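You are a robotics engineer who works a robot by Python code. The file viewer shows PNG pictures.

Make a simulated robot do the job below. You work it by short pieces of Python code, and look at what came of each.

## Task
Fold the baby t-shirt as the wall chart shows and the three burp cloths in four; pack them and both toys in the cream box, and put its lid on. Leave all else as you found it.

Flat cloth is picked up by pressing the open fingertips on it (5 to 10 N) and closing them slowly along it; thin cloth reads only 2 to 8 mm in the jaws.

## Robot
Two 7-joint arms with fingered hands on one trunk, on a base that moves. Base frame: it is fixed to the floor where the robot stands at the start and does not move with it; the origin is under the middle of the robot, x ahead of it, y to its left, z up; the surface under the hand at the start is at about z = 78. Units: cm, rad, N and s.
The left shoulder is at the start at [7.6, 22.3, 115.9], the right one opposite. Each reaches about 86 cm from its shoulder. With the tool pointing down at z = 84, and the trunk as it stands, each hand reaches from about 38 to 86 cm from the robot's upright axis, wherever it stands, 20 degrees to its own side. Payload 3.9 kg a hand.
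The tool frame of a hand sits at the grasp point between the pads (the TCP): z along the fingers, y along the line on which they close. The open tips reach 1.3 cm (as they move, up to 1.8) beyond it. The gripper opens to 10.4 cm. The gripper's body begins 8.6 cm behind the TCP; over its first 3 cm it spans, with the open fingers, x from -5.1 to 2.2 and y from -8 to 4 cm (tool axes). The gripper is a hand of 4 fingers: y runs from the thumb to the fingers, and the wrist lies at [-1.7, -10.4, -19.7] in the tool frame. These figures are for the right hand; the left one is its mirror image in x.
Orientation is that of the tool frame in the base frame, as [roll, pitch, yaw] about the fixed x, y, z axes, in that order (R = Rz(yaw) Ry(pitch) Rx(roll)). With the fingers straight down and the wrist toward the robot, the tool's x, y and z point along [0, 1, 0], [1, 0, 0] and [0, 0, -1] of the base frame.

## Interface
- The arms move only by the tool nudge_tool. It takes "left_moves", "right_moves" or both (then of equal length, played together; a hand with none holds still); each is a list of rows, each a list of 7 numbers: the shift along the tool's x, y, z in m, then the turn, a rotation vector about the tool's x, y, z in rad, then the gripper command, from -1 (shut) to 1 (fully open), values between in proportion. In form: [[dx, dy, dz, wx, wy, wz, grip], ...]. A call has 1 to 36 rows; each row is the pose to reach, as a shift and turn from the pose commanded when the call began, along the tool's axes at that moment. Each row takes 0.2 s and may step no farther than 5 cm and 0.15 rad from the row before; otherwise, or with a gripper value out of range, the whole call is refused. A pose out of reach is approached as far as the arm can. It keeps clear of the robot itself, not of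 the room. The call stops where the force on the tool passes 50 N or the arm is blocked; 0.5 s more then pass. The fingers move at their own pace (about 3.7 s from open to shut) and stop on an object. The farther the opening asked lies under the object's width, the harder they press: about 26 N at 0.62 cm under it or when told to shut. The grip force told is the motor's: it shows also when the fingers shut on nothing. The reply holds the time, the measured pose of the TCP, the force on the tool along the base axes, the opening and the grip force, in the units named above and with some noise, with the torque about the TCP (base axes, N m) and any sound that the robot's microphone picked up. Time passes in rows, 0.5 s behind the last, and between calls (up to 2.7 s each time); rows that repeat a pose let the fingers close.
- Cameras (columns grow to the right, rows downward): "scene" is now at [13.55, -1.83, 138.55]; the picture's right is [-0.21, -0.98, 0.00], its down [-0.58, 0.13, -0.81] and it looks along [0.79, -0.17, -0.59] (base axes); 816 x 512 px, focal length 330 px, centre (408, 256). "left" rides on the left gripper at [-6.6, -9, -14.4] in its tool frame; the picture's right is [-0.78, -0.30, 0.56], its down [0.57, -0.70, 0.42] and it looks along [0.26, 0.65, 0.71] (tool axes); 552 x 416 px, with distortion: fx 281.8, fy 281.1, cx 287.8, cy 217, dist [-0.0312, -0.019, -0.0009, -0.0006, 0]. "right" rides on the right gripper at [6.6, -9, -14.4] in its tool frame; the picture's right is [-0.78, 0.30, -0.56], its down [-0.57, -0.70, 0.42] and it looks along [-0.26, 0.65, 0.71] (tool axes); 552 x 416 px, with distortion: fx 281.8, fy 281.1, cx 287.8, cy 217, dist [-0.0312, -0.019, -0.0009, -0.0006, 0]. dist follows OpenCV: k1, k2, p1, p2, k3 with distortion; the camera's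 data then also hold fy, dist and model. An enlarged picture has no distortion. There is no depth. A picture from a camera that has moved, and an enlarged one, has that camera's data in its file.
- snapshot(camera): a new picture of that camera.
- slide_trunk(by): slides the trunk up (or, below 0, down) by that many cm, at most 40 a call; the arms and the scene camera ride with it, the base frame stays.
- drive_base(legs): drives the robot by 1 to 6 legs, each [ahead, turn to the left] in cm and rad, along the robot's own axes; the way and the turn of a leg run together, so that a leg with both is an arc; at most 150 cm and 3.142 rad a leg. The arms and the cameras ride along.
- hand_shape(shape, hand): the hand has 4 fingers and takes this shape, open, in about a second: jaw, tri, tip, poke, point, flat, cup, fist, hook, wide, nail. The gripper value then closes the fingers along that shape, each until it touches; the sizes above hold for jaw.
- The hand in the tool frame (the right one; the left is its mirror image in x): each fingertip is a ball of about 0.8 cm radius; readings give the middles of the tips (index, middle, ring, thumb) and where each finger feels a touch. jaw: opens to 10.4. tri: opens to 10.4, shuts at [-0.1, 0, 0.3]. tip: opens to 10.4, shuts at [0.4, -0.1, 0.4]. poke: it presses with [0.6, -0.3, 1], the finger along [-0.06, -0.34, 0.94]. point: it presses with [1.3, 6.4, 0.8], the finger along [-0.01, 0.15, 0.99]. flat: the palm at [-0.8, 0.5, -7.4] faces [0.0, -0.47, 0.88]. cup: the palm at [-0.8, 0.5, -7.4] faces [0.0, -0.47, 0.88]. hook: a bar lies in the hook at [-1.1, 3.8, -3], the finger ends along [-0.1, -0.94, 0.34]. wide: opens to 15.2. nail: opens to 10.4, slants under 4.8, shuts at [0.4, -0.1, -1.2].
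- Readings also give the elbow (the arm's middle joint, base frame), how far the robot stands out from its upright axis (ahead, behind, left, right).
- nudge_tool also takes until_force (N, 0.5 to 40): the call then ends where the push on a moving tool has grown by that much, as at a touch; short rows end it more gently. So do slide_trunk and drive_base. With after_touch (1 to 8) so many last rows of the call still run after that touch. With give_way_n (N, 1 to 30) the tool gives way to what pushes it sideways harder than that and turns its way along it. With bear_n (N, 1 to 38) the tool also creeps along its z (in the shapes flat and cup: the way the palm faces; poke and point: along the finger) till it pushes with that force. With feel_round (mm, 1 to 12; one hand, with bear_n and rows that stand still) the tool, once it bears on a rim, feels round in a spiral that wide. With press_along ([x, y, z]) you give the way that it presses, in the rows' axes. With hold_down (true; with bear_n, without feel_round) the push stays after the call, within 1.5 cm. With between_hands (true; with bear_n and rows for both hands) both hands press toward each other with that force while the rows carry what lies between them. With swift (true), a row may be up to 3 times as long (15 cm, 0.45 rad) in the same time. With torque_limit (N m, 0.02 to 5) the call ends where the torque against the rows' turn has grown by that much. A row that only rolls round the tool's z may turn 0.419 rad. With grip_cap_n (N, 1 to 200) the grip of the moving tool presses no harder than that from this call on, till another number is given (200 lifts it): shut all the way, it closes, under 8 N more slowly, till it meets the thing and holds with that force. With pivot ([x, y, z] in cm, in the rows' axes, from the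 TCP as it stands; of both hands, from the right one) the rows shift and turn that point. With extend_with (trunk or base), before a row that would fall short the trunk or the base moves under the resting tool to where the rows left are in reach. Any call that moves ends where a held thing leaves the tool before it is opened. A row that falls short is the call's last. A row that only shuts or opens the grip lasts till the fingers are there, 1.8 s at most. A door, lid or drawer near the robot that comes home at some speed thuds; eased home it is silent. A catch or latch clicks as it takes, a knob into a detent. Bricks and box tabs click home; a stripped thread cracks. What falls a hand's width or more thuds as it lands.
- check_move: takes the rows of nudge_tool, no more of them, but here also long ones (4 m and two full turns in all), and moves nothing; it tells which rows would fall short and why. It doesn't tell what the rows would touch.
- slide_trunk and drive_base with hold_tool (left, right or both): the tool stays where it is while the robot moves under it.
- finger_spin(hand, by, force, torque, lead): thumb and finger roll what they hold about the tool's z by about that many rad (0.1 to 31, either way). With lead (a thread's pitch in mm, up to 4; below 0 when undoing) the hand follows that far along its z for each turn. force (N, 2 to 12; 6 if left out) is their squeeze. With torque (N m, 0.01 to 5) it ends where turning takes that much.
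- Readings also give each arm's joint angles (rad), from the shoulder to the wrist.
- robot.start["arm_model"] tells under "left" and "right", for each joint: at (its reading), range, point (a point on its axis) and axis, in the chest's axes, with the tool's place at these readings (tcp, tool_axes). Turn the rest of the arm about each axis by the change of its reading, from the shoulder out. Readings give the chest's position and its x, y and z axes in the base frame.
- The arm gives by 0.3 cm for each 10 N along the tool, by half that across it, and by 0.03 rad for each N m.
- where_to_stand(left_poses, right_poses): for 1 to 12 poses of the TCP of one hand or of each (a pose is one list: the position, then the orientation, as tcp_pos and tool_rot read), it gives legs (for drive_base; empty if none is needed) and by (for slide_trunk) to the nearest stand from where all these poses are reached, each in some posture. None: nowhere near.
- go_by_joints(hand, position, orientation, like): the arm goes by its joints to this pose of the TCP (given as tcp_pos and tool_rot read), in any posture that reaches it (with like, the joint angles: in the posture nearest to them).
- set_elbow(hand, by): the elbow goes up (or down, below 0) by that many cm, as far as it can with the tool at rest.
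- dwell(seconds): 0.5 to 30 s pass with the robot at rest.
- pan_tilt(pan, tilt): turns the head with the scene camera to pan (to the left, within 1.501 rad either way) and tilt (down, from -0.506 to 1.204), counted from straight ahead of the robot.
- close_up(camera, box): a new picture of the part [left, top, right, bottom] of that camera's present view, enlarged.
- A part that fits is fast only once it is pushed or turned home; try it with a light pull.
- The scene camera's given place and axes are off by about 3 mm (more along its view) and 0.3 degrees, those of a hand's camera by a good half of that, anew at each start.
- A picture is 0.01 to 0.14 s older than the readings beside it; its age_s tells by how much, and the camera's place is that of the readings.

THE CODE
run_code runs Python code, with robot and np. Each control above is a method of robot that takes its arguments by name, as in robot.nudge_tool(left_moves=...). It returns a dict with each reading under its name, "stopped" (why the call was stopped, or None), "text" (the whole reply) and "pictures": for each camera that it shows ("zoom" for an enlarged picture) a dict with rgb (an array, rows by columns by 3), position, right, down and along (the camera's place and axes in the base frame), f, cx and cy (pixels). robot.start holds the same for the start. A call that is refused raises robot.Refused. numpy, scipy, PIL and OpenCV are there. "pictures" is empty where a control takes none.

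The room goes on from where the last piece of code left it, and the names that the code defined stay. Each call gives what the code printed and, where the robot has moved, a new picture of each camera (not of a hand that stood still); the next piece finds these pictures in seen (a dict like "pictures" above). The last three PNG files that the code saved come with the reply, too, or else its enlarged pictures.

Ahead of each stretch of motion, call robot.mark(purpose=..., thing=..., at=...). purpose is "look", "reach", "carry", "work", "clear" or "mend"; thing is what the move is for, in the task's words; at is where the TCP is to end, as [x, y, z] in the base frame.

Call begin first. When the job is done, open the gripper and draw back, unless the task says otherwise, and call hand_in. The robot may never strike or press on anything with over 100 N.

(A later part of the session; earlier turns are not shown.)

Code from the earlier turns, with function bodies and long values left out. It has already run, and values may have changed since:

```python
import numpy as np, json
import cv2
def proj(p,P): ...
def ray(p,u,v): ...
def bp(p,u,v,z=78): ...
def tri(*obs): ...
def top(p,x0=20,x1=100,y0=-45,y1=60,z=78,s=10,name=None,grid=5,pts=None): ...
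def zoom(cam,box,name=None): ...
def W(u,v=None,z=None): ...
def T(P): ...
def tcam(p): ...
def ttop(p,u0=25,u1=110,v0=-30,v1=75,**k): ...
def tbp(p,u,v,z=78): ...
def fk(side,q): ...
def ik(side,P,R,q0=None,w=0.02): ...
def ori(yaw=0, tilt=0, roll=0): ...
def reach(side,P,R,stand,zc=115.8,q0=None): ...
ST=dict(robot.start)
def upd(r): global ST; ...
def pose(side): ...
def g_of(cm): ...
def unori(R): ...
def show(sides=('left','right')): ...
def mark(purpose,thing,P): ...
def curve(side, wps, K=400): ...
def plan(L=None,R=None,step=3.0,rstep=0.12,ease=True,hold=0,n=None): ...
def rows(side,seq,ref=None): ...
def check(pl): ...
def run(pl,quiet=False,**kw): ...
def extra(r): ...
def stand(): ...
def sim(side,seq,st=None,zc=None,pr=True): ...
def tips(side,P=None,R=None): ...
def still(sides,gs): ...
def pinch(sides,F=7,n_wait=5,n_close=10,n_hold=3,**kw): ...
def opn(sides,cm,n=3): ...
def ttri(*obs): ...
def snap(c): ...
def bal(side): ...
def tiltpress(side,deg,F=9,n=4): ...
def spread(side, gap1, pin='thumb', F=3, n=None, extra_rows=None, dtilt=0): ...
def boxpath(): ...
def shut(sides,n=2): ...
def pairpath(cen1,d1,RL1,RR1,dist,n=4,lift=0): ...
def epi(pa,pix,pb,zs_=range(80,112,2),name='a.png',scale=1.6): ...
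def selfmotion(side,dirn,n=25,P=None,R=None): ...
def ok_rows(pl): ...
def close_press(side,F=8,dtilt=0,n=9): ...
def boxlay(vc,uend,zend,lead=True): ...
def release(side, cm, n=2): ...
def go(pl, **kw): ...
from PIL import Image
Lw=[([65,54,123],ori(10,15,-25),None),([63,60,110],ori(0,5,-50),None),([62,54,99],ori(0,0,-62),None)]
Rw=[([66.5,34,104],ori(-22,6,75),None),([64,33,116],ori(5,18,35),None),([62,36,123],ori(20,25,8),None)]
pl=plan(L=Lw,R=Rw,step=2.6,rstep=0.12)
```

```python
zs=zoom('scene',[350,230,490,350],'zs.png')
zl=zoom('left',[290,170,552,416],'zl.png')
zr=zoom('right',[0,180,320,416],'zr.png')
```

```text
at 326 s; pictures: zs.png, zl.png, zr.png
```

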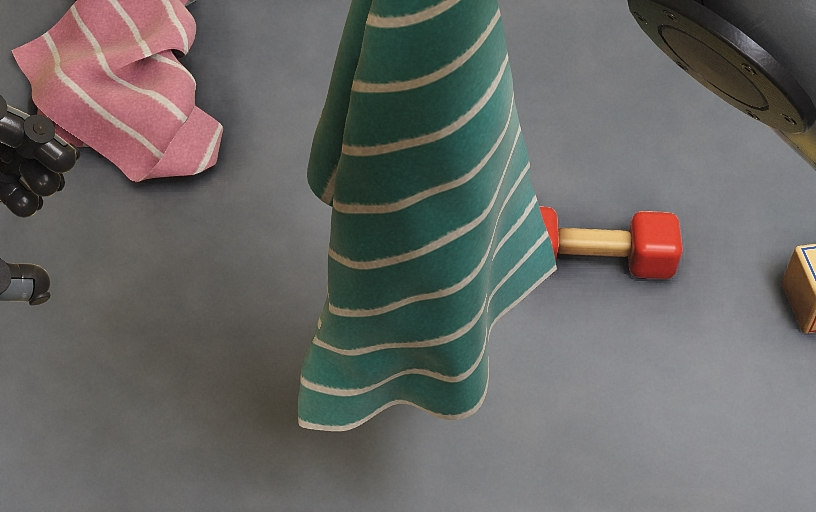

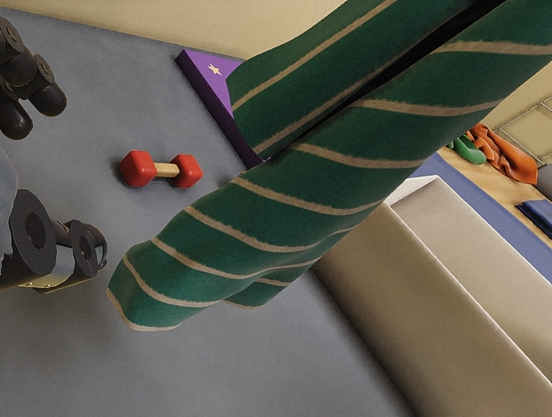

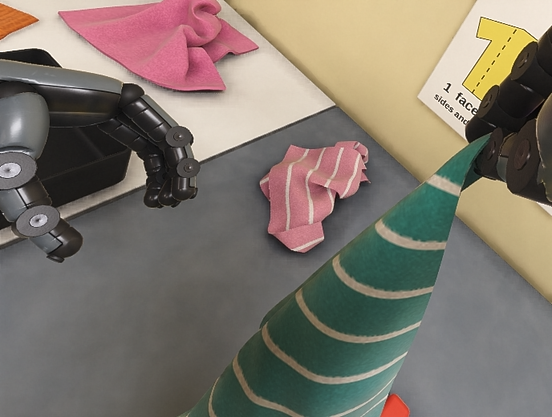

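```python
for n,a,b in [('B',(299,423),(107,290)),('s1',(301,379),(125,258)),('s2',(314,339),(152,238)),('s3',(329,305),(187,208)),('s4',(329,250),(235,180)),('bend',(343,431),(137,331))]:
    X,e=ttri((zs,*a),(zl,*b));print(n,X.round(2),e.round(2))
zl2=zoom('left',[320,290,420,390],'zl2.png')
zs2=zoom('scene',[385,295,445,335],'zs2.png')
```

```text
B [60.43 42.11 83.95] [0.73 0.73]
s1 [61.34 41.98 87.05] [0.76 0.76]
s2 [61.67 41.31 89.91] [0.45 0.45]
s3 [61.83 40.51 93.12] [0.63 0.63]
s4 [61.55 40.49 97.52] [0.23 0.23]
bend [58.56 40.09 84.03] [0.51 0.51]
at 326 s; pictures: zl2.png, zs2.png
```

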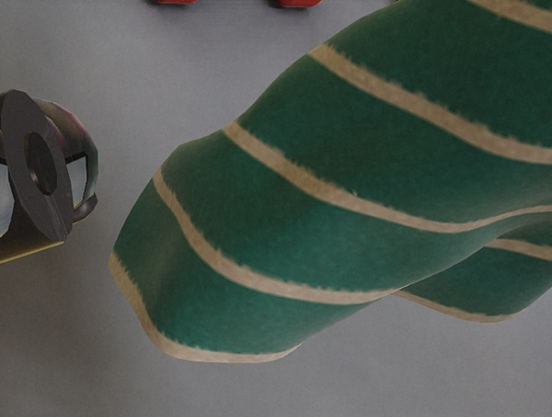

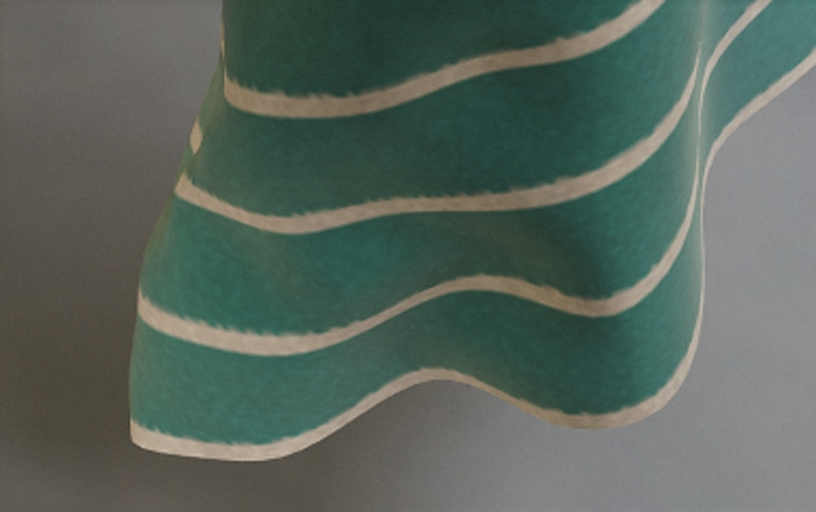

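```python
PR,RRc=pose('right');Gs=PR+[0.8,0.45,0]
for z in (88,89,90,91,92,93):
    X=tbp(zs,556,267,z);print(z,X.round(1),np.linalg.norm(X-Gs).round(1), proj(tcam(zl),X).round(0))
for z in (84,86,88,90):
    print('fold',z,tbp(zs,490,335,z).round(1),tbp(zs,465,417,z).round(1),proj(tcam(zl),tbp(zs,465,417,z)).round(0))
print(ST["right joints allow a turn about the tool's z of"],ST['right_joint angles'])
print([(j['range']) for j in robot.start['arm_model']['right']['joints']] if 'joints' in robot.start['arm_model']['right'] else robot.start['arm_model']['right'])
zr=zoom('right',[200,200,360,320],'zr.png')
zs3=zoom('scene',[400,150,470,220],'zs3.png')
```

```text
88 [67.  28.2 88. ] 36.2 [216. 188.]
89 [66.3 28.4 89. ] 35.1 [226. 189.]
90 [65.6 28.6 90. ] 34.0 [237. 190.]
91 [64.9 28.8 91. ] 33.0 [248. 190.]
92 [64.2 28.9 92. ] 31.9 [260. 191.]
93 [63.5 29.1 93. ] 30.9 [273. 192.]
fold 84 [65.1 31.7 84. ] [60.  33.4 84. ] [191. 290.]
fold 86 [63.9 31.9 86. ] [58.9 33.5 86. ] [213. 294.]
fold 88 [62.6 32.1 88. ] [57.8 33.7 88. ] [237. 299.]
fold 90 [61.4 32.4 90. ] [56.6 33.9 90. ] [264. 304.]
Traceback (most recent call last):
  File "code116", line 6, in <module>
    print(ST["right joints allow a turn about the tool's z of"],ST['right_joint angles'])
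          ~~^^^^^^^^^^^^^^^^^^^^^^^^^^^^^^^^^^^^^^^^^^^^^^^^^^^
KeyError: "right joints allow a turn about the tool's z of"
at 326 s; pictures: none, as the robot has not moved
```

```python
am=robot.start['arm_model']['right']
print(type(am), list(am.keys()) if isinstance(am,dict) else len(am))
try: print([j['range'] for j in am['joints']])
except Exception as e: print(am)
print(ST['right_joint angles'],ST['left_joint angles'])
for yaw,t,ro in [(-30,20,8),(-50,15,8),(-70,10,8)]:
    R1=ori(yaw,t,ro)
    sim('right',[([63,36,123],ori((20+yaw)/2,22,8)),([64,36,123],R1)])
    print(ok_rows(plan(R=[([64,36,123],R1,None)])))
for yaw in (90,110,130):
    R1=ori(yaw,0,-80)
    print(yaw,R1[:,2].round(2))
    sim('left',[([55,48,96],ori(yaw/2,0,-70)),([55,34,93],R1)])
zr=zoom('right',[200,200,360,320],'zr.png')
zs3=zoom('scene',[400,150,470,220],'zs3.png')
```

```text
<class 'dict'> ['at', 'range', 'point', 'axis', 'slides', 'tcp', 'tool_axes']
{'at': [0.34243, 0.5613, -0.37245, 2.4487, 0.35483, -1.91655, 0.77615], 'range': [[-1.15192, 2.96706], [-0.40143, 2.56563], [-2.56563, 2.56563], [0.03491, 2.51327], [-2.86234, 2.86234], [-2.00713, 2.00713], [-3.00197, 3.00197]], 'point': [[6.98, -15.36, 0.01], [7.67, -22.28, 0.12], [10.49, -26.75, -6.76], [19.77, -35.99, -22.48], [26.08, -28.92, -16.31], [37.19, -18.18, 2.02], [40.5, -18.14, -2.37]], 'axis': [[0.0, -0.9554, 0.2955], [-0.9419, -0.0992, -0.321], [0.3246, -0.5156, -0.793], [0.2619, -0.7566, 0.5991], [0.3308, 0.6536, 0.6807], [0.5606, -0.7164, 0.4154], [0.6021, 0.0082, -0.7984]], 'slides': [False, False, False, False, False, False, False], 'tcp': [47.64, -16.31, -17.61], 'tool_axes': [[-0.0017, 1.0, 0.009], [1.0, 0.0017, 0.0004], [0.0004, 0.009, -1.0]]}
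[0.531, 0.51, -0.482, 2.405, 0.351, -1.463, 0.716] [0.297, 1.278, -0.983, 1.916, 0.365, 0.154, 1.871]
right [ 63  36 123] err 0.0 elb [ 38.  10. 112.] wr [ 46.  33. 137.] ext 32.8 q [ 0.7  0.4 -0.7  2.3 -0.  -1.8  1. ]
right [ 64  36 123] err 0.0 elb [ 36.  24. 110.] wr [ 48.  40. 137.] ext 38.5 q [ 0.7 -0.1 -0.6  1.9 -0.6 -2.   0.9]
every row is in reach
right [ 63  36 123] err 0.0 elb [ 39.  12. 112.] wr [ 46.  36. 137.] ext 34.1 q [ 0.8  0.3 -0.7  2.2 -0.1 -2.   1.1]
right [ 64  36 123] err 1.1 elb [ 34.  31. 111.] wr [ 50.  44. 138.] ext 43.1 q [ 0.7 -0.4 -0.4  1.7 -1.  -2.   1. ]
every row is in reach
right [ 63  36 123] err 0.0 elb [ 36.  21. 109.] wr [ 46.  39. 137.] ext 36.3 q [ 0.7  0.  -0.7  2.  -0.5 -2.   1. ]
right [ 64  36 123] err 5.5 elb [ 34.  31. 111.] wr [ 52.  45. 136.] ext 44.6 q [ 0.7 -0.4 -0.4  1.6 -1.1 -2.   1.3]
every row is in reach
90 [ 0.98 -0.   -0.17]
left [55 48 96] err 0.0 elb [  8.  75. 107.] wr [ 34.  54. 101.] ext 35.9 q [-0.3  0.6 -0.7  2.  -1.3 -0.6  3. ]
left [55 34 93] err 5.8 elb [ 14.  52. 103.] wr [ 36.  26. 101.] ext 50.6 q [-0.2 -0.2 -0.9  1.3 -1.6 -1.5  3. ]
110 [ 0.93  0.34 -0.17]
left [55 48 96] err 0.0 elb [  9.  74. 106.] wr [ 33.  50. 101.] ext 36.4 q [-0.3  0.5 -0.8  1.9 -1.3 -0.8  3. ]
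left [55 34 93] err 8.2 elb [ 18.  49. 105.] wr [ 38.  22. 102.] ext 53.8 q [-0.  -0.4 -0.9  1.1 -1.5 -1.8  3. ]
130 [ 0.75  0.63 -0.17]
left [55 48 96] err 0.0 elb [  9.  71. 104.] wr [ 33.  47. 101.] ext 37.7 q [-0.3  0.4 -0.9  1.9 -1.3 -1.   3. ]
left [55 34 93] err 11.7 elb [ 20.  49. 105.] wr [ 41.  21. 102.] ext 54.8 q [ 0.1 -0.4 -0.9  1.1 -1.4 -2.   3. ]
at 326 s; pictures: scene, zr.png, zs3.png
```

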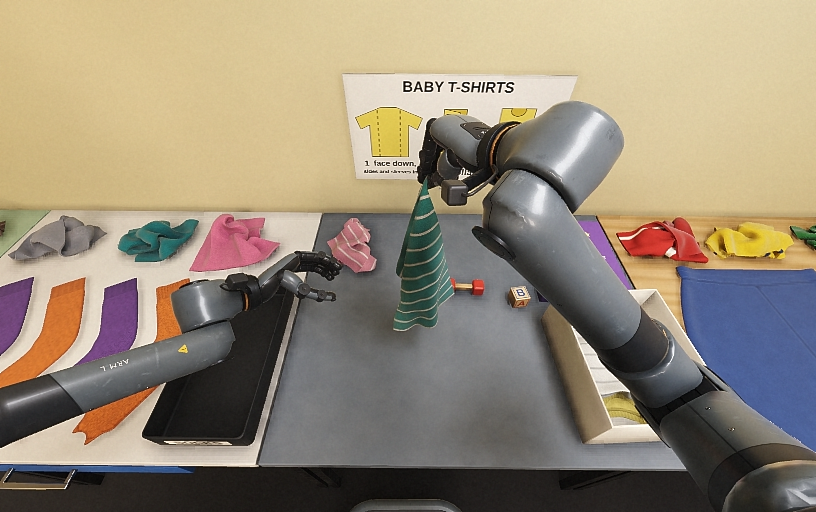

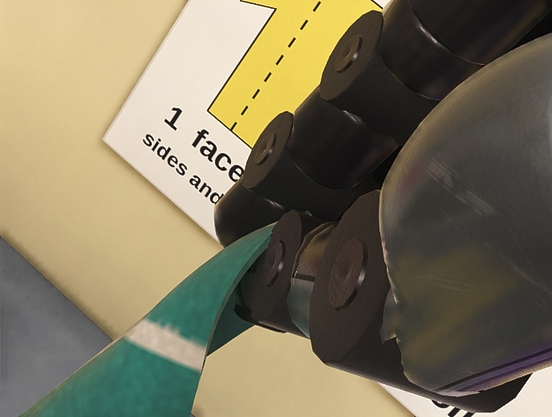

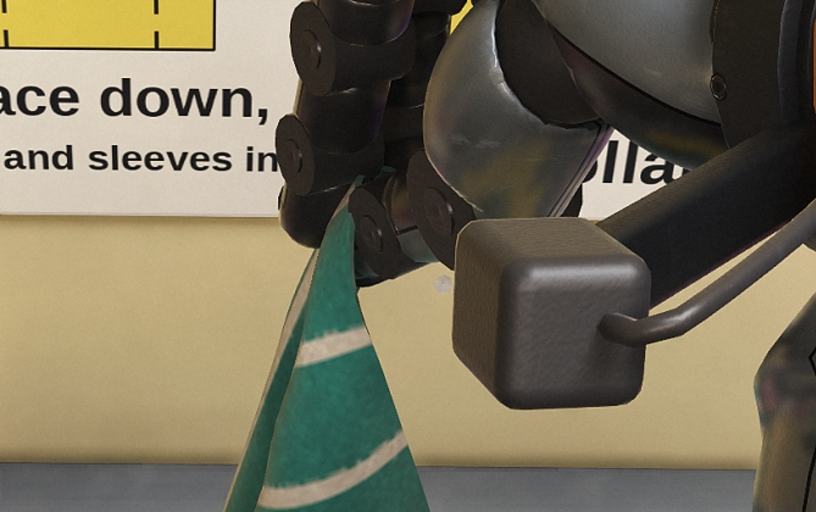

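```python
for P in ([64,36,123],[68,30,123],[68,42,123]):
  for yaw,t,ro in [(-70,10,8),(-90,10,8),(-110,0,8),(-130,0,8)]:
    R1=ori(yaw,t,ro)
    print(P,yaw,t,ok_rows(plan(R=[((np.array(P)+PR)/2,ori((20+yaw)/2,(25+t)/2,8),None),(P,R1,None)]))[:200])
for P in ([56,32,93],[60,40,93]):
  for yaw in (70,90,110,130):
    R1=ori(yaw,0,-75)
    print('L',P,yaw,ok_rows(plan(L=[([53,48,96],ori(yaw/2,0,-70),None),(P,R1,None)]))[:200])
```

```text
[64, 36, 123] -70 10 every row is in reach
[64, 36, 123] -90 10 every row is in reach
[64, 36, 123] -110 0 every row is in reach
[64, 36, 123] -130 0 right hand would fall short: row 23, 24, 25 (row 23: the arm would meet the robot's body; short by 0.1 cm and 0.087 rad; another posture of the arm reaches the last pose; with extend_with the robot lo
[68, 30, 123] -70 10 every row is in reach
[68, 30, 123] -90 10 every row is in reach
[68, 30, 123] -110 0 every row is in reach
[68, 30, 123] -130 0 every row is in reach
[68, 42, 123] -70 10 every row is in reach
[68, 42, 123] -90 10 every row is in reach
[68, 42, 123] -110 0 every row is in reach
[68, 42, 123] -130 0 right hand would fall short: row 23, 24, 25 (row 23: the arm would meet the robot's body; short by 0.4 cm and 0.14 rad; no clear posture reaches the last pose from here; it does with the base 10.0 cm 
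L [56, 32, 93] 70 every row is in reach
L [56, 32, 93] 90 every row is in reach
L [56, 32, 93] 110 left hand would fall short: row 17, 18, 19 (row 17: the arm would meet the robot's body; short by 2.0 cm and 0.087 rad; no clear posture reaches the last pose from here; it does with the tool turned b
L [56, 32, 93] 130 left hand would fall short: row 17, 18, 19, 20, 21 (row 17: the arm would meet the robot's body; short by 1.3 cm and 0.087 rad; no clear posture reaches the last pose from here; with extend_with the r
L [60, 40, 93] 70 every row is in reach
L [60, 40, 93] 90 every row is in reach
L [60, 40, 93] 110 left hand would fall short: row 18, 19 (row 18: the arm would meet the robot's body; short by 0.7 cm and 0.035 rad; another posture of the arm reaches the last pose; with extend_with the robot looks f
L [60, 40, 93] 130 left hand would fall short: row 18, 19, 20, 21 (row 18: the arm would meet the robot's body; short by 1.3 cm and 0.105 rad; no clear posture reaches the last pose from here; it does with the tool turn
at 326 s; pictures: scene
```

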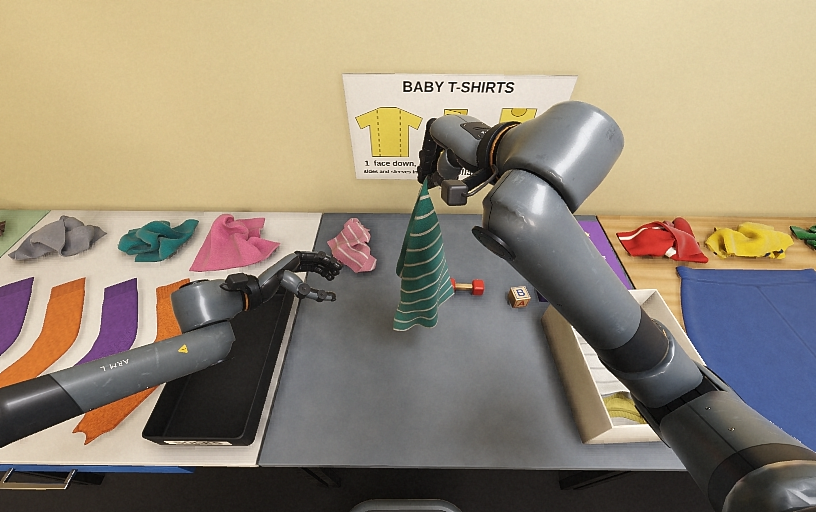

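```python
Rw=[([65,37,123],ori(-40,13,5),None),([68,38,123],ori(-100,0,0),None)]
Lw=[([57,51,97],ori(28,0,-70),None),([53,44,95],ori(60,0,-78),None)]
pl=plan(L=Lw,R=Rw,step=2.0,rstep=0.095);print(len(pl['left']),ok_rows(pl))
mark('work','teal burp cloth',[68,38,123])
r=run(pl)
print(ST['right_joint angles'],ST['left_joint angles'])
```

```text
25 every row is in reach
left P [52.97 44.02 95.  ] ori [ 59.9  -0.  -78.2] gap 4.9 gf 0.1 F [0.27 0.24 0.5 ] elb [ 25.  78. 108.]
right P [ 67.99  37.96 123.  ] ori [-100.     0.4    0.1] gap 0.0 gf 25.2 F [ 0.07  0.21 -0.3 ] elb [ 42.  26. 148.]
stopped None | base [ 9.37 39.02] 0.006 zc 130.79 t 334.6
[2.211, 0.272, -2.005, 1.103, 2.227, -1.868, 2.683] [0.271, 0.716, -1.306, 2.154, 2.161, 1.527, -0.068]
at 335 s; pictures: scene, right, left
```

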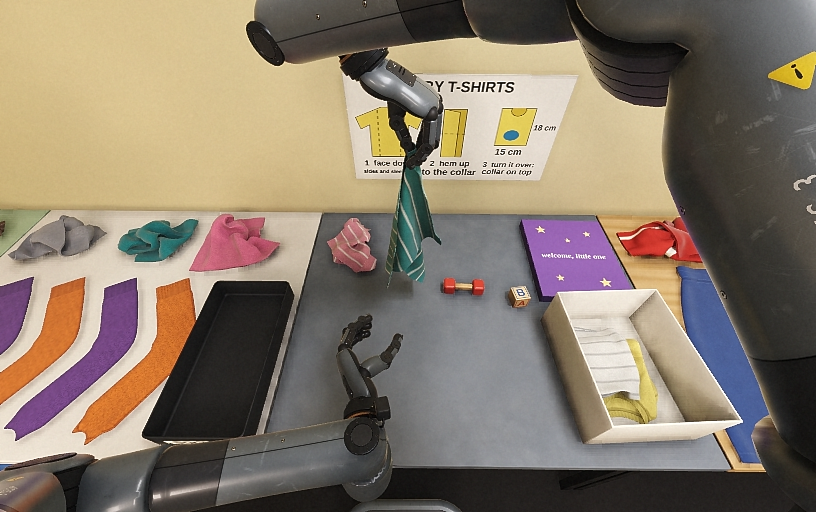

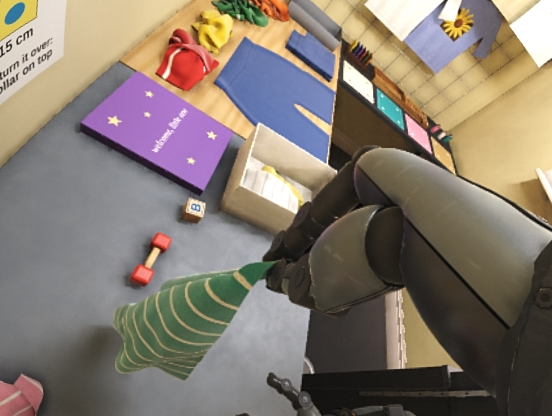

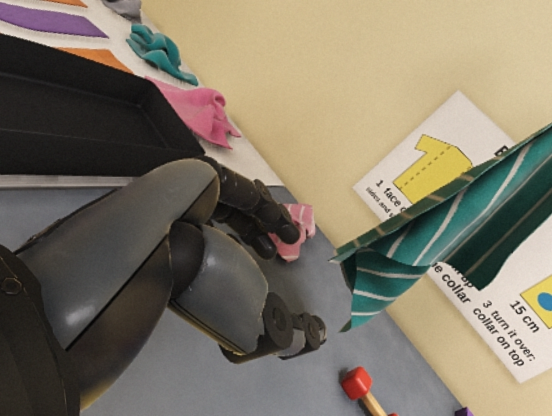

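```python
zs=zoom('scene',[365,220,465,300],'zs.png')
zl=zoom('left',[290,170,470,340],'zl.png')
zr=zoom('right',[100,270,260,400],'zr.png')
```

```text
at 339 s; pictures: zs.png, zl.png, zr.png
```

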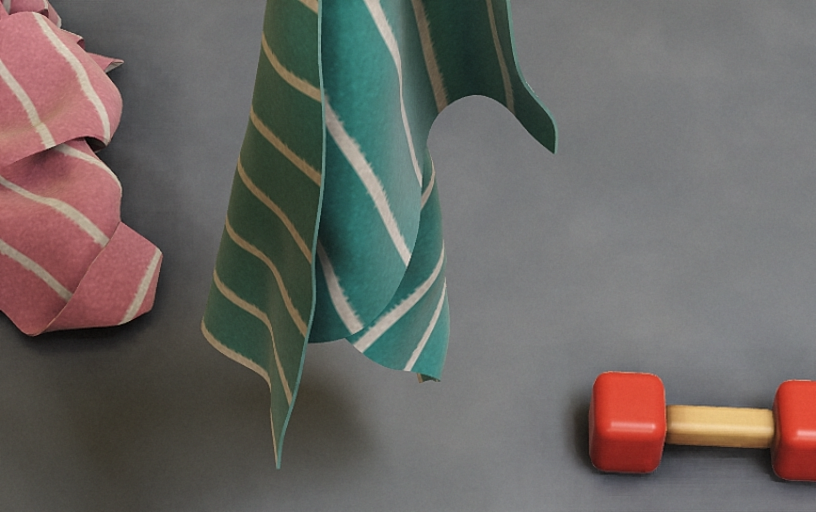

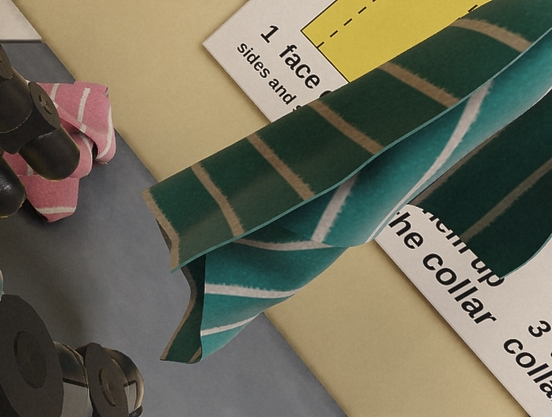

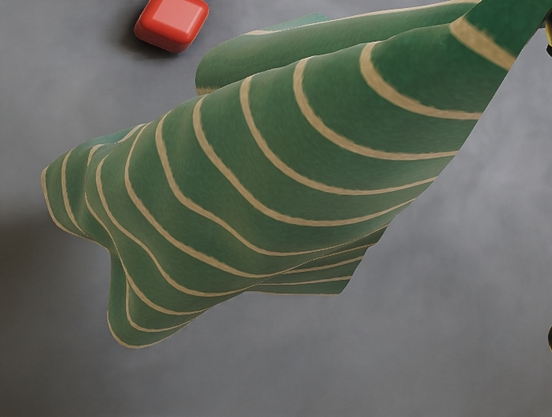

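```python
o={}
for n,a,b in [('B',(279,468),(172,271)),('s1',(291,402),(238,236)),('s2',(307,335),(308,197)),('s3',(312,265),(378,152)),('sb',(267,378),(176,236)),('sc',(203,325),(143,195))]:
    X,e=ttri((zs,*a),(zl,*b));o[n]=X;print(n,X.round(2),e.round(2), proj(tcam(zr),X).round(0))
print(ttri((zl,172,271),(zr,342,294)))
eL=o['s1']-o['B'];eL/=np.linalg.norm(eL);eS=o['sb']-o['B'];eS-=eL*(eL@eS);eS/=np.linalg.norm(eS);print(eL.round(2),eS.round(2),np.cross(eL,eS).round(2))
```

```text
B [63.55 41.55 92.44] [0.52 0.52] [307. 306.]
s1 [64.13 41.06 95.39] [0.54 0.54] [319. 288.]
s2 [64.59 40.56 98.41] [0.46 0.46] [335. 268.]
s3 [ 65.02  40.34 101.38] [0.47 0.47] [351. 254.]
sb [68.08 42.3  91.6 ] [0.35 0.35] [199. 302.]
sc [71.81 44.95 90.02] [0.27 0.27] [ 75. 352.]
(array([62.28, 40.95, 92.95]), array([0.16, 0.16]))
[ 0.19 -0.16  0.97] [ 0.97  0.16 -0.17] [-0.13  0.97  0.19]
at 339 s; pictures: none, as the robot has not moved
```

```python
print(ttri((zs,408,262),(zl,318,243)),ttri((zs,358,330),(zl,240,241)))
RL=ori(86,0,-80);G=np.array([64.4,41.1,94.4])
pl=plan(L=[(G-4.0*RL[:,2],RL,g_of(4.4))],step=1.8,rstep=0.1);print(ok_rows(pl))
pl2=plan(L=[(G-4.0*RL[:,2],RL,g_of(4.4)),(G+RL[:,2],RL,None)],step=1.8,rstep=0.1);print(ok_rows(pl2))
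mark('reach','teal burp cloth',G)
r=run(pl)
zs=zoom('scene',[350,240,450,330],'zs.png')
zl=zoom('left',[210,170,430,380],'zl.png')
zr=zoom('right',[130,290,290,416],'zr.png')
```

```text
(array([69.77, 37.71, 96.1 ]), array([0.05, 0.05])) (array([68.81, 39.67, 93.58]), array([0.28, 0.28]))
every row is in reach
every row is in reach
left P [60.52 41.33 95.03] ori [ 86.2   0.2 -79.8] gap 4.51 gf 0.0 F [ 0.11 -0.08  0.6 ] elb [ 26.  64. 103.]
stopped None | base [ 9.37 39.02] 0.006 zc 130.74 t 340.4
at 340 s; pictures: scene, left, zs.png, zl.png, zr.png
```

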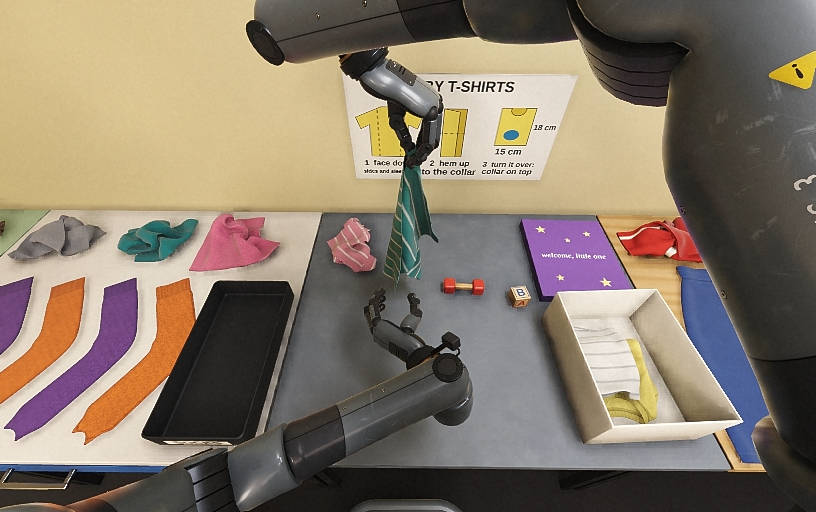

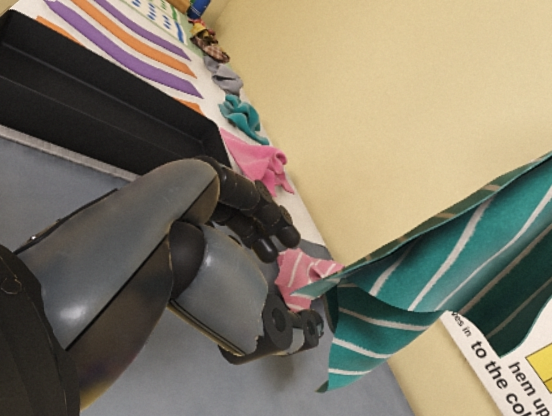

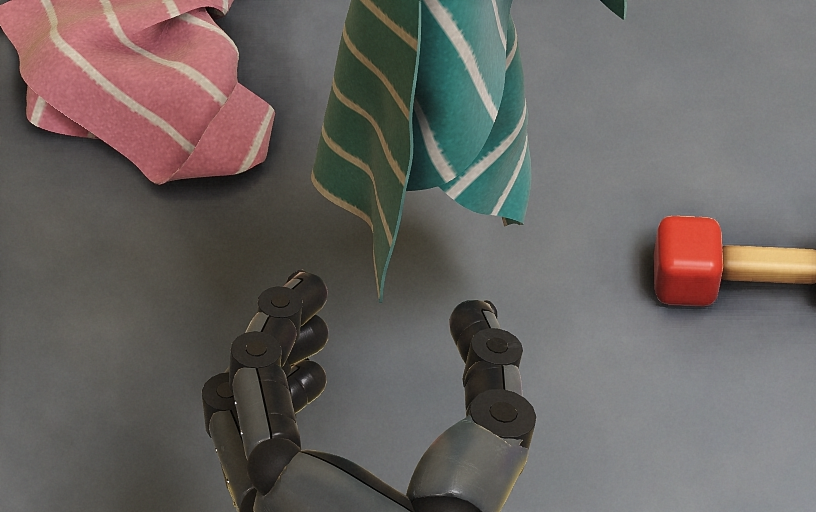

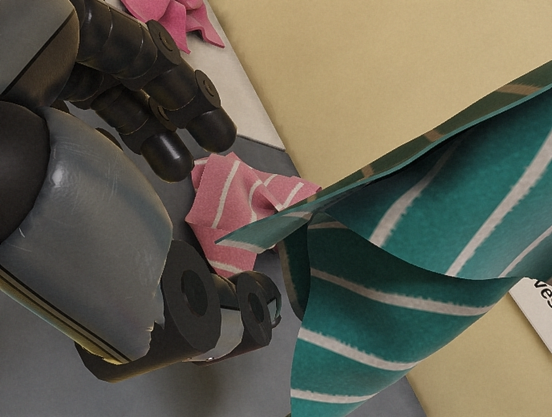

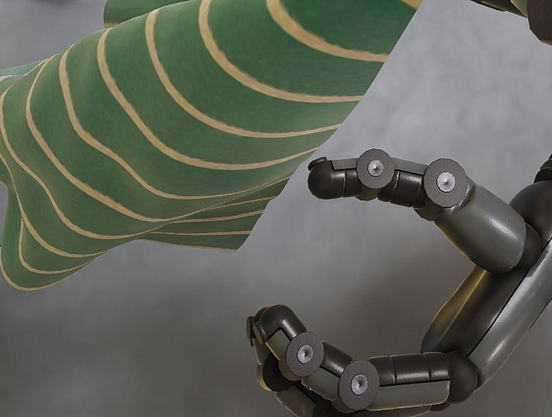

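```python
tp=tips('left');print(tp.round(1))
print([proj(tcam(zs),t).round(0) for t in tp]); print([proj(tcam(zr),t).round(0) for t in tp])
obs=[(305,293),(307,335),(305,380),(472,322)]
offs=np.array([tbp(zs,x,y,t[2])-t for (x,y),t in zip(obs,tp)]);print(offs.round(2))
off=offs.mean(0)
zs_c=dict(zs);zs_c['position']=np.array(zs['position'])-W(off)
PL,RLc=pose('left')
offr=np.mean([tbp(zr,326,181,tp[3][2])-tp[3],tbp(zr,277,322,tp[0][2])-tp[0]],0);print(offr)
zr_c=dict(zr);zr_c['position']=np.array(zr['position'])-W(offr)
for n,a,b,c in [('B',(380,299),(215,243),(239,250)),('s1',(391,240),(283,213),(252,229))]:
    X,e=ttri((zs_c,*a),(zl,*b),(zr_c,*c));print(n,X.round(2),e.round(2),'tool',(RLc.T@(X-PL)).round(2))
```

```text
[[61.2 44.3 95.9]
 [60.9 44.4 93.9]
 [60.2 44.6 91.9]
 [60.6 38.2 95. ]]
[array([312., 301.]), array([313., 341.]), array([309., 387.]), array([480., 332.])]
[array([266., 337.]), array([257., 339.]), array([255., 347.]), array([316., 187.])]
[[ 0.35  0.26  0.  ]
 [ 0.25  0.22 -0.  ]
 [ 0.3   0.18  0.  ]
 [ 0.44  0.3   0.  ]]
[-0.34955844 -0.46848137  0.00187472]
B [63.01 41.59 92.72] [0.25 0.29 0.19] tool [1.84 0.42 2.84]
s1 [63.62 41.09 95.61] [0.28 0.27 0.17] tool [-1.12 -0.03  2.96]
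at 340 s; pictures: none, as the robot has not moved
```

```python
G=PL+RLc@np.array([-0.15,0.2,3.9])
mark('reach','teal burp cloth',G)
pl=plan(L=[(G,RLc,g_of(3.2))],step=1.0,ease=False,n=4)
pl['left']+=[(G,RLc,-1.0)]*7
run(pl)
zs=zoom('scene',[350,240,450,330],'zs.png')
zl=zoom('left',[210,170,430,380],'zl.png')
```

```text
left P [64.43 41.32 94.53] ori [ 86.2   0.1 -79.8] gap 0.0 gf 26.1 F [-0.08 -0.11  0.9 ] elb [ 28.  63. 104.]
stopped None | base [ 9.37 39.02] 0.006 zc 130.74 t 344.7
at 345 s; pictures: scene, left, zs.png, zl.png
```

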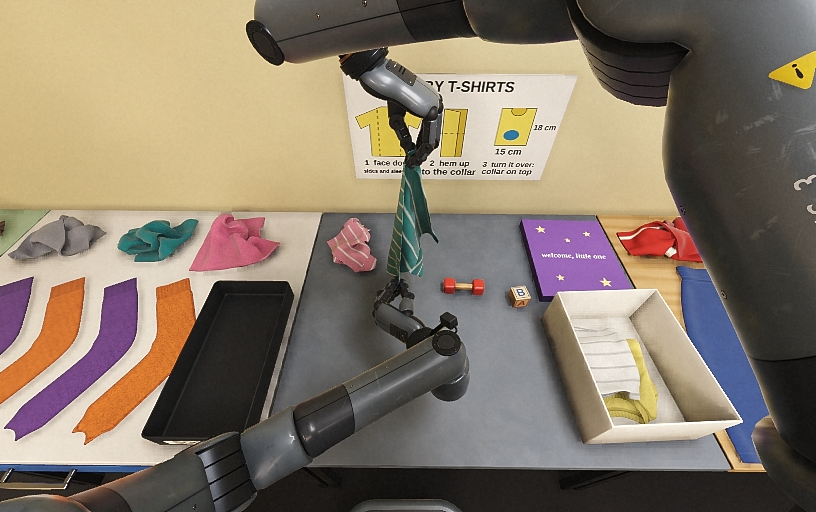

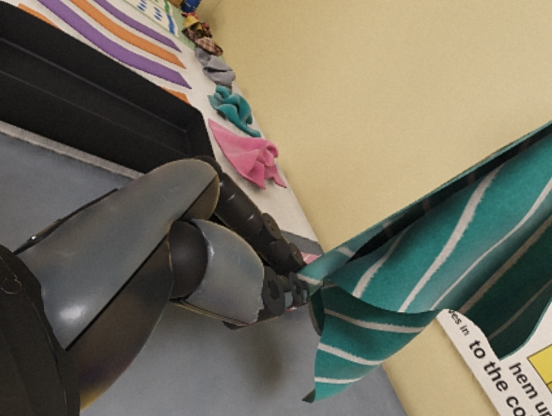

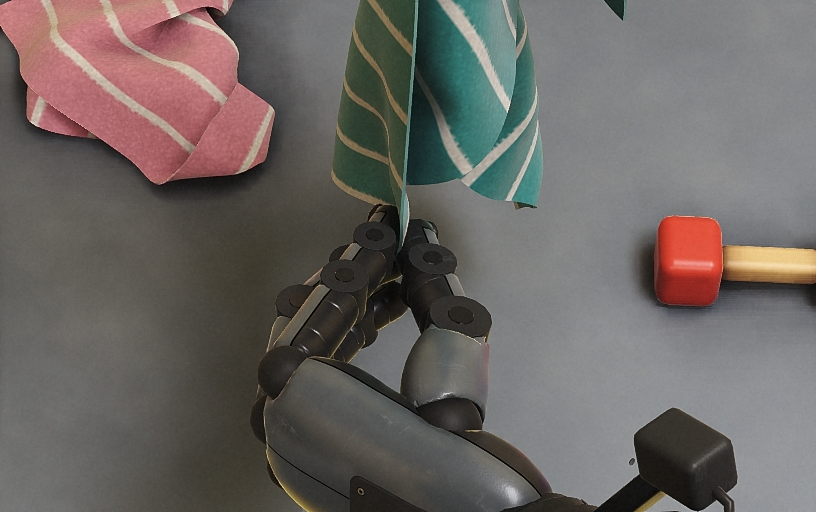

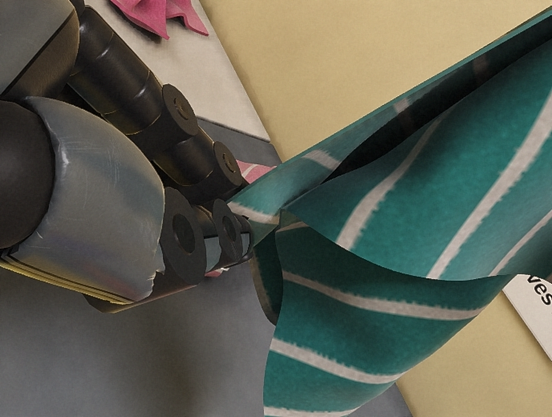

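```python
Lw=[([61.5,48,96],ori(45,0,-72),None),([60,54,101],ori(2,0,-60),None),([55,59,108],ori(-15,8,-20),None)]
Rw=[([65,36.5,120.5],ori(-55,5,3),None),([61,33.5,116],ori(-10,10,5),None),([55,31,108],ori(25,8,0),None)]
pl=plan(L=Lw,R=Rw,step=2.2,rstep=0.10);print(len(pl['left']),ok_rows(pl))
print([round(float(np.linalg.norm(a[0]-b[0])),1) for a,b in zip(pl['left'],pl['right'])])
mark('work','teal burp cloth',[55,59,108])
if ok_rows(pl).startswith('every'):
    r=run(pl);print(ST['right_joint angles'],ST['left_joint angles'])
```

```text
26 left hand would fall short: row 23, 24, 25, 26 (row 23: joint 3, 5 at its end (1 is at the shoulder); short by 0.6 cm and 0.035 rad; another posture of the arm reaches the last pose; with extend_with the robot looks for a place from which the rows are in reach)
[28.9, 28.8, 28.6, 28.5, 28.2, 28.0, 27.8, 27.5, 27.3, 27.1, 26.8, 26.5, 26.2, 25.9, 25.7, 25.5, 25.4, 25.4, 25.4, 25.5, 25.7, 26.0, 26.5, 27.1, 27.7, 28.0]
at 345 s; pictures: scene
```

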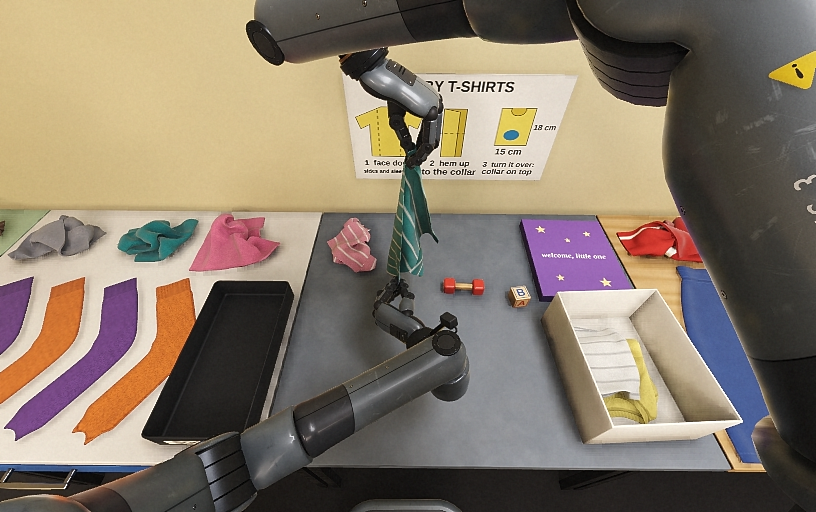

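```python
foldL=[([52,59,103],ori(-15,8,-20),None),([71,59,89.5],ori(-15,8,-20),None),([50,59,80.3],ori(-15,22,-20),None)]
foldR=[([52,31,103],ori(25,8,0),None),([71,31,89.5],ori(25,8,0),None),([50,31,80.3],ori(25,22,0),None)]
for yw,ro,P in [(0,-62,[62,54,99]),(-15,-70,[62,54,98]),(-25,-70,[62,54,98]),(-10,-80,[62,54,97])]:
    Lw=[([61.5,47,95.5],ori(45,0,-75),None),(P,ori(yw,0,ro),None),([55,59,108],ori(-15,8,-20),None)]
    pl=plan(L=Lw+foldL,R=Rw+foldR,step=3,rstep=0.12)
    print(yw,ro,len(pl['left']),ok_rows(pl)[:260])
```

```text
0 -62 40 every row is in reach
-15 -70 43 every row is in reach
-25 -70 44 every row is in reach
-10 -80 43 every row is in reach
at 345 s; pictures: scene
```

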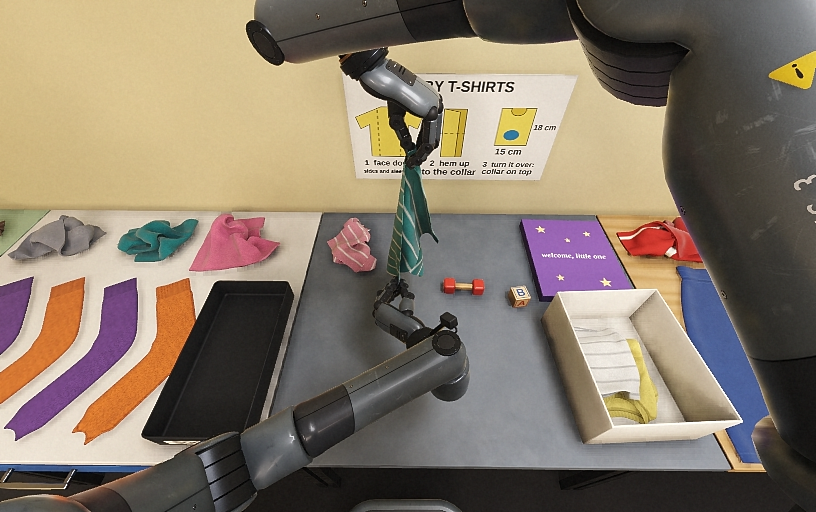

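```python
Lw=[([61.5,47,95.8],ori(45,0,-75),None),([62,54,99.5],ori(-12,0,-68),None),([55,59,108],ori(-15,8,-20),None)]
pl=plan(L=Lw,R=Rw,step=2.2,rstep=0.11);s=ok_rows(pl);print(len(pl['left']),s)
print([round(float(np.linalg.norm(a[0]-b[0])),1) for a,b in zip(pl['left'],pl['right'])])
mark('work','teal burp cloth',[55,59,108])
if s.startswith('every'):
    r=run(pl);print(ST['right_joint angles'],ST['left_joint angles'])
```

```text
27 every row is in reach
[28.8, 28.6, 28.4, 28.2, 27.9, 27.7, 27.4, 27.2, 26.9, 26.8, 26.6, 26.5, 26.4, 26.4, 26.3, 26.3, 26.3, 26.3, 26.3, 26.3, 26.2, 26.2, 26.4, 26.7, 27.2, 27.7, 28.0]
left P [ 54.97  59.01 107.99] ori [-15.1   8.1 -20.2] gap 0.0 gf 26.3 F [ 0.36 -0.35  0.1 ] elb [ 17.  90. 133.]
right P [ 55.    31.07 108.01] ori [24.7  8.2  0.1] gap 0.0 gf 25.9 F [0.17 0.23 0.4 ] elb [ 35.  -3. 146.]
stopped None | base [ 9.37 39.02] 0.006 zc 130.95 t 350.6
[2.039, 1.299, -2.449, 2.506, 0.178, -0.693, 1.93] [-0.264, 1.663, -0.12, 2.482, 0.92, -0.457, 1.0]
at 351 s; pictures: scene, right, left
```

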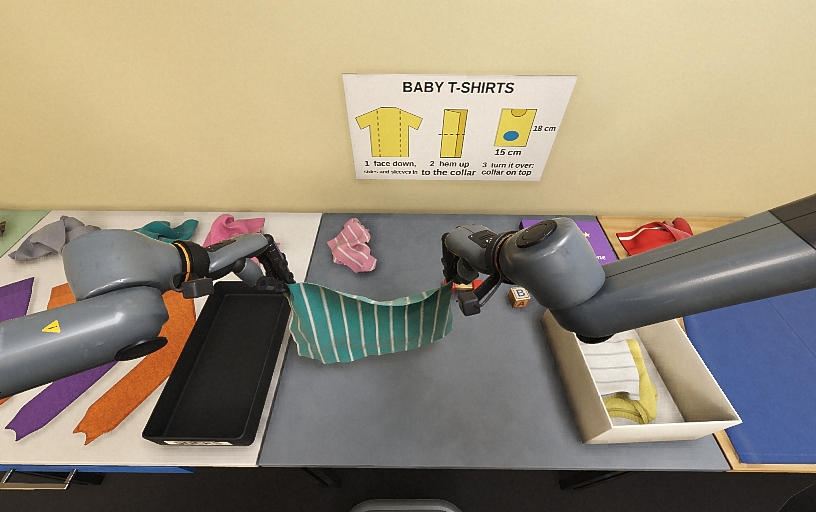

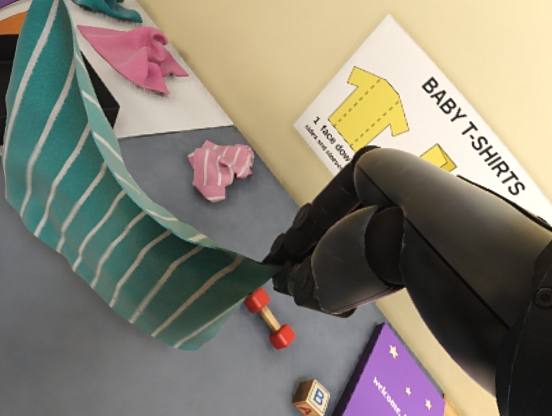

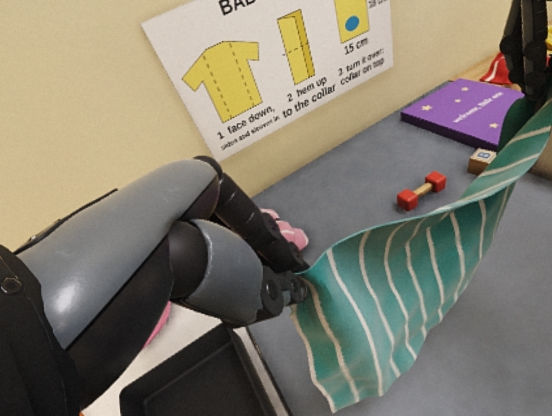

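```python
zs=zoom('scene',[265,255,475,385],'zs.png')
pr=snap('right');pl_=snap('left')
Image.fromarray(cv2.resize(pr['rgb'],None,fx=1.6,fy=1.6,interpolation=cv2.INTER_CUBIC)).save('r.png')
Image.fromarray(cv2.resize(pl_['rgb'],None,fx=1.6,fy=1.6,interpolation=cv2.INTER_CUBIC)).save('l.png')
```

```text
at 352 s; pictures: zs.png, r.png, l.png
```

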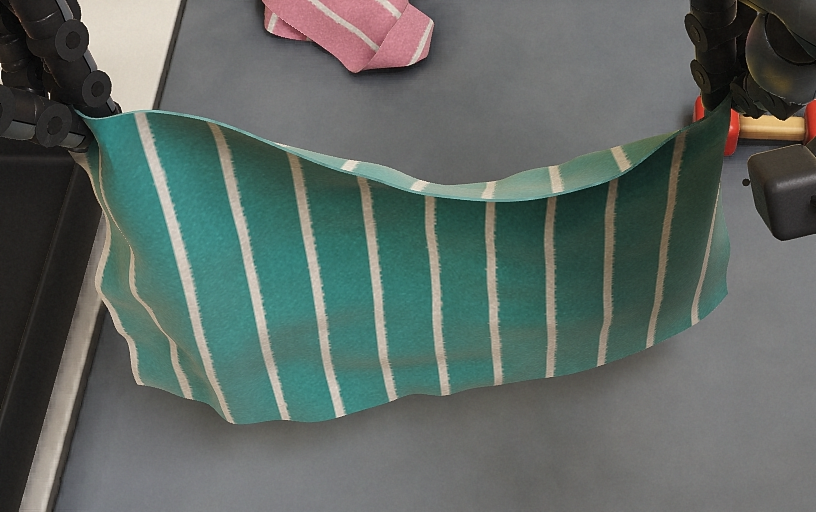

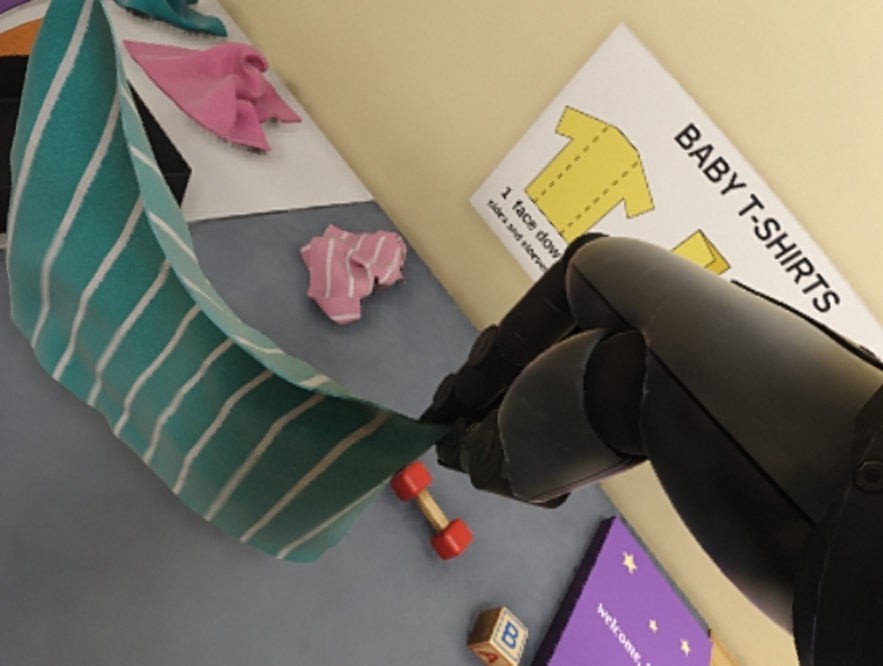

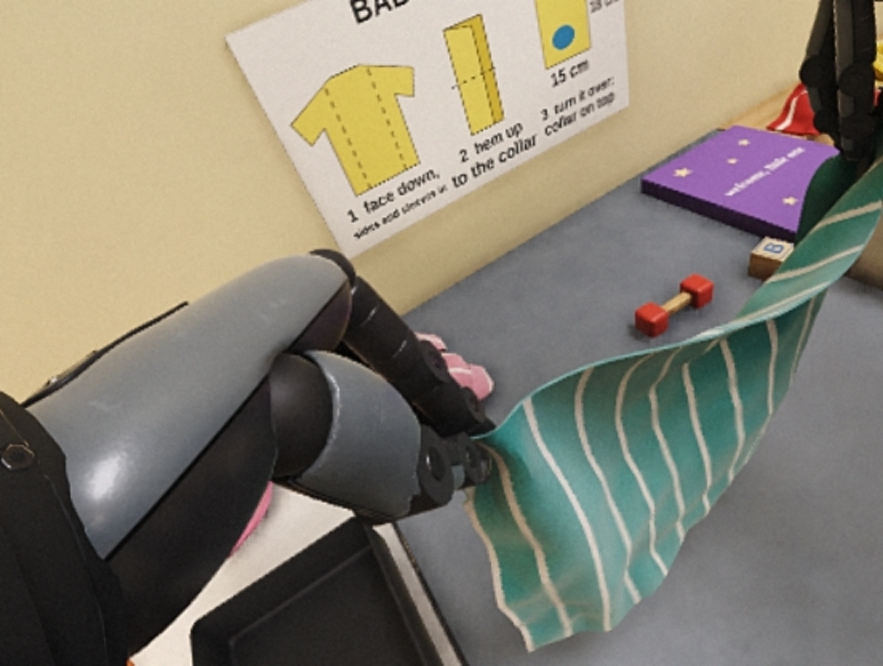

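```python
print(ttri((zs,232,422),(pl_,608/1.6,630/1.6)),ttri((zs,139,384),(pl_,529/1.6,649/1.6)),ttri((zs,696,324),(pr,280/1.6,557/1.6)),ttri((zs,444,395),(pr,119/1.6,433/1.6)))
print('top mid',ttri((zs,490,200),(pr,232/1.6,339/1.6)))
def laypath(vc,half,RL,RR,pts):
    return [([u,vc+half,z],RL,None) for u,z in pts],[([u,vc-half,z],RR,None) for u,z in pts]
pts=[(52.5,104.5),(51.5,101.5),(55,98.8),(61,96),(67,92.5),(71,89.5)]
Lw,Rw=laypath(45.5,15.1,ori(-12,8,-15),ori(20,8,0),pts)
pl=plan(L=Lw,R=Rw,step=1.7);print(len(pl['left']),ok_rows(pl))
sim('right',[(p,r) for p,r,g in Rw]);sim('left',[(p,r) for p,r,g in Lw])
```

```text
(array([51.49, 56.68, 84.62]), array([0.16, 0.16])) (array([53.63, 62.08, 84.88]), array([0.26, 0.26])) (array([54.37, 31.39, 89.78]), array([0.38, 0.38])) (array([52.56, 45.07, 84.52]), array([0.44, 0.44]))
top mid (array([55.54, 42.25, 99.33]), array([0.49, 0.49]))
21 right hand would fall short: row 3, 4 (row 3: joint 3, 4 at its end (1 is at the shoulder); short by 1.6 cm and 0.035 rad; another posture of the arm reaches the last pose; with extend_with the robot looks for a place from which the rows are in reach)
right [ 52.  30. 104.] err 1.2 elb [ 37.  -1. 145.] wr [ 42.  24. 122.] ext 27.1 q [ 2.   1.2 -2.5  2.5 -0.  -0.8  2.2]
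right [ 52.  30. 102.] err 0.3 elb [ 39.  -1. 143.] wr [ 40.  24. 119.] ext 26.7 q [ 1.9  1.1 -2.5  2.5 -0.1 -0.9  2.2]
right [55. 30. 99.] err 0.0 elb [ 40.   0. 142.] wr [ 43.  24. 117.] ext 30.6 q [ 1.8  1.1 -2.5  2.3 -0.1 -0.8  2.3]
right [61. 30. 96.] err 0.0 elb [ 42.   2. 140.] wr [ 49.  24. 114.] ext 36.9 q [ 1.7  1.  -2.4  2.1 -0.1 -0.7  2.3]
right [67. 30. 92.] err 0.0 elb [ 44.   4. 136.] wr [ 55.  24. 111.] ext 43.7 q [ 1.6  0.9 -2.3  1.8 -0.1 -0.6  2.3]
right [71. 30. 90.] err 0.0 elb [ 45.   5. 133.] wr [ 59.  24. 108.] ext 48.5 q [ 1.5  0.8 -2.3  1.6 -0.1 -0.4  2.3]
left [ 52.  61. 104.] err 0.0 elb [ 16.  90. 135.] wr [ 41.  70. 121.] ext 28.9 q [-0.4  1.8 -0.2  2.5  0.4 -0.4  1.4]
left [ 52.  61. 102.] err 0.0 elb [ 15.  90. 131.] wr [ 40.  70. 118.] ext 29.1 q [-0.4  1.6 -0.3  2.5  0.3 -0.4  1.4]
left [55. 61. 99.] err 0.0 elb [ 17.  90. 126.] wr [ 44.  70. 116.] ext 32.7 q [-0.1  1.5 -0.6  2.3  0.4 -0.5  1.2]
left [61. 61. 96.] err 0.0 elb [ 22.  89. 122.] wr [ 50.  70. 113.] ext 38.7 q [ 0.2  1.3 -0.8  2.1  0.5 -0.5  1. ]
left [67. 61. 92.] err 0.0 elb [ 26.  86. 119.] wr [ 56.  70. 109.] ext 45.2 q [ 0.4  1.1 -0.9  1.9  0.6 -0.5  0.9]
left [71. 61. 90.] err 0.0 elb [ 29.  84. 117.] wr [ 60.  70. 106.] ext 50.0 q [ 0.5  1.  -1.   1.7  0.7 -0.4  0.8]
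at 352 s; pictures: scene
```

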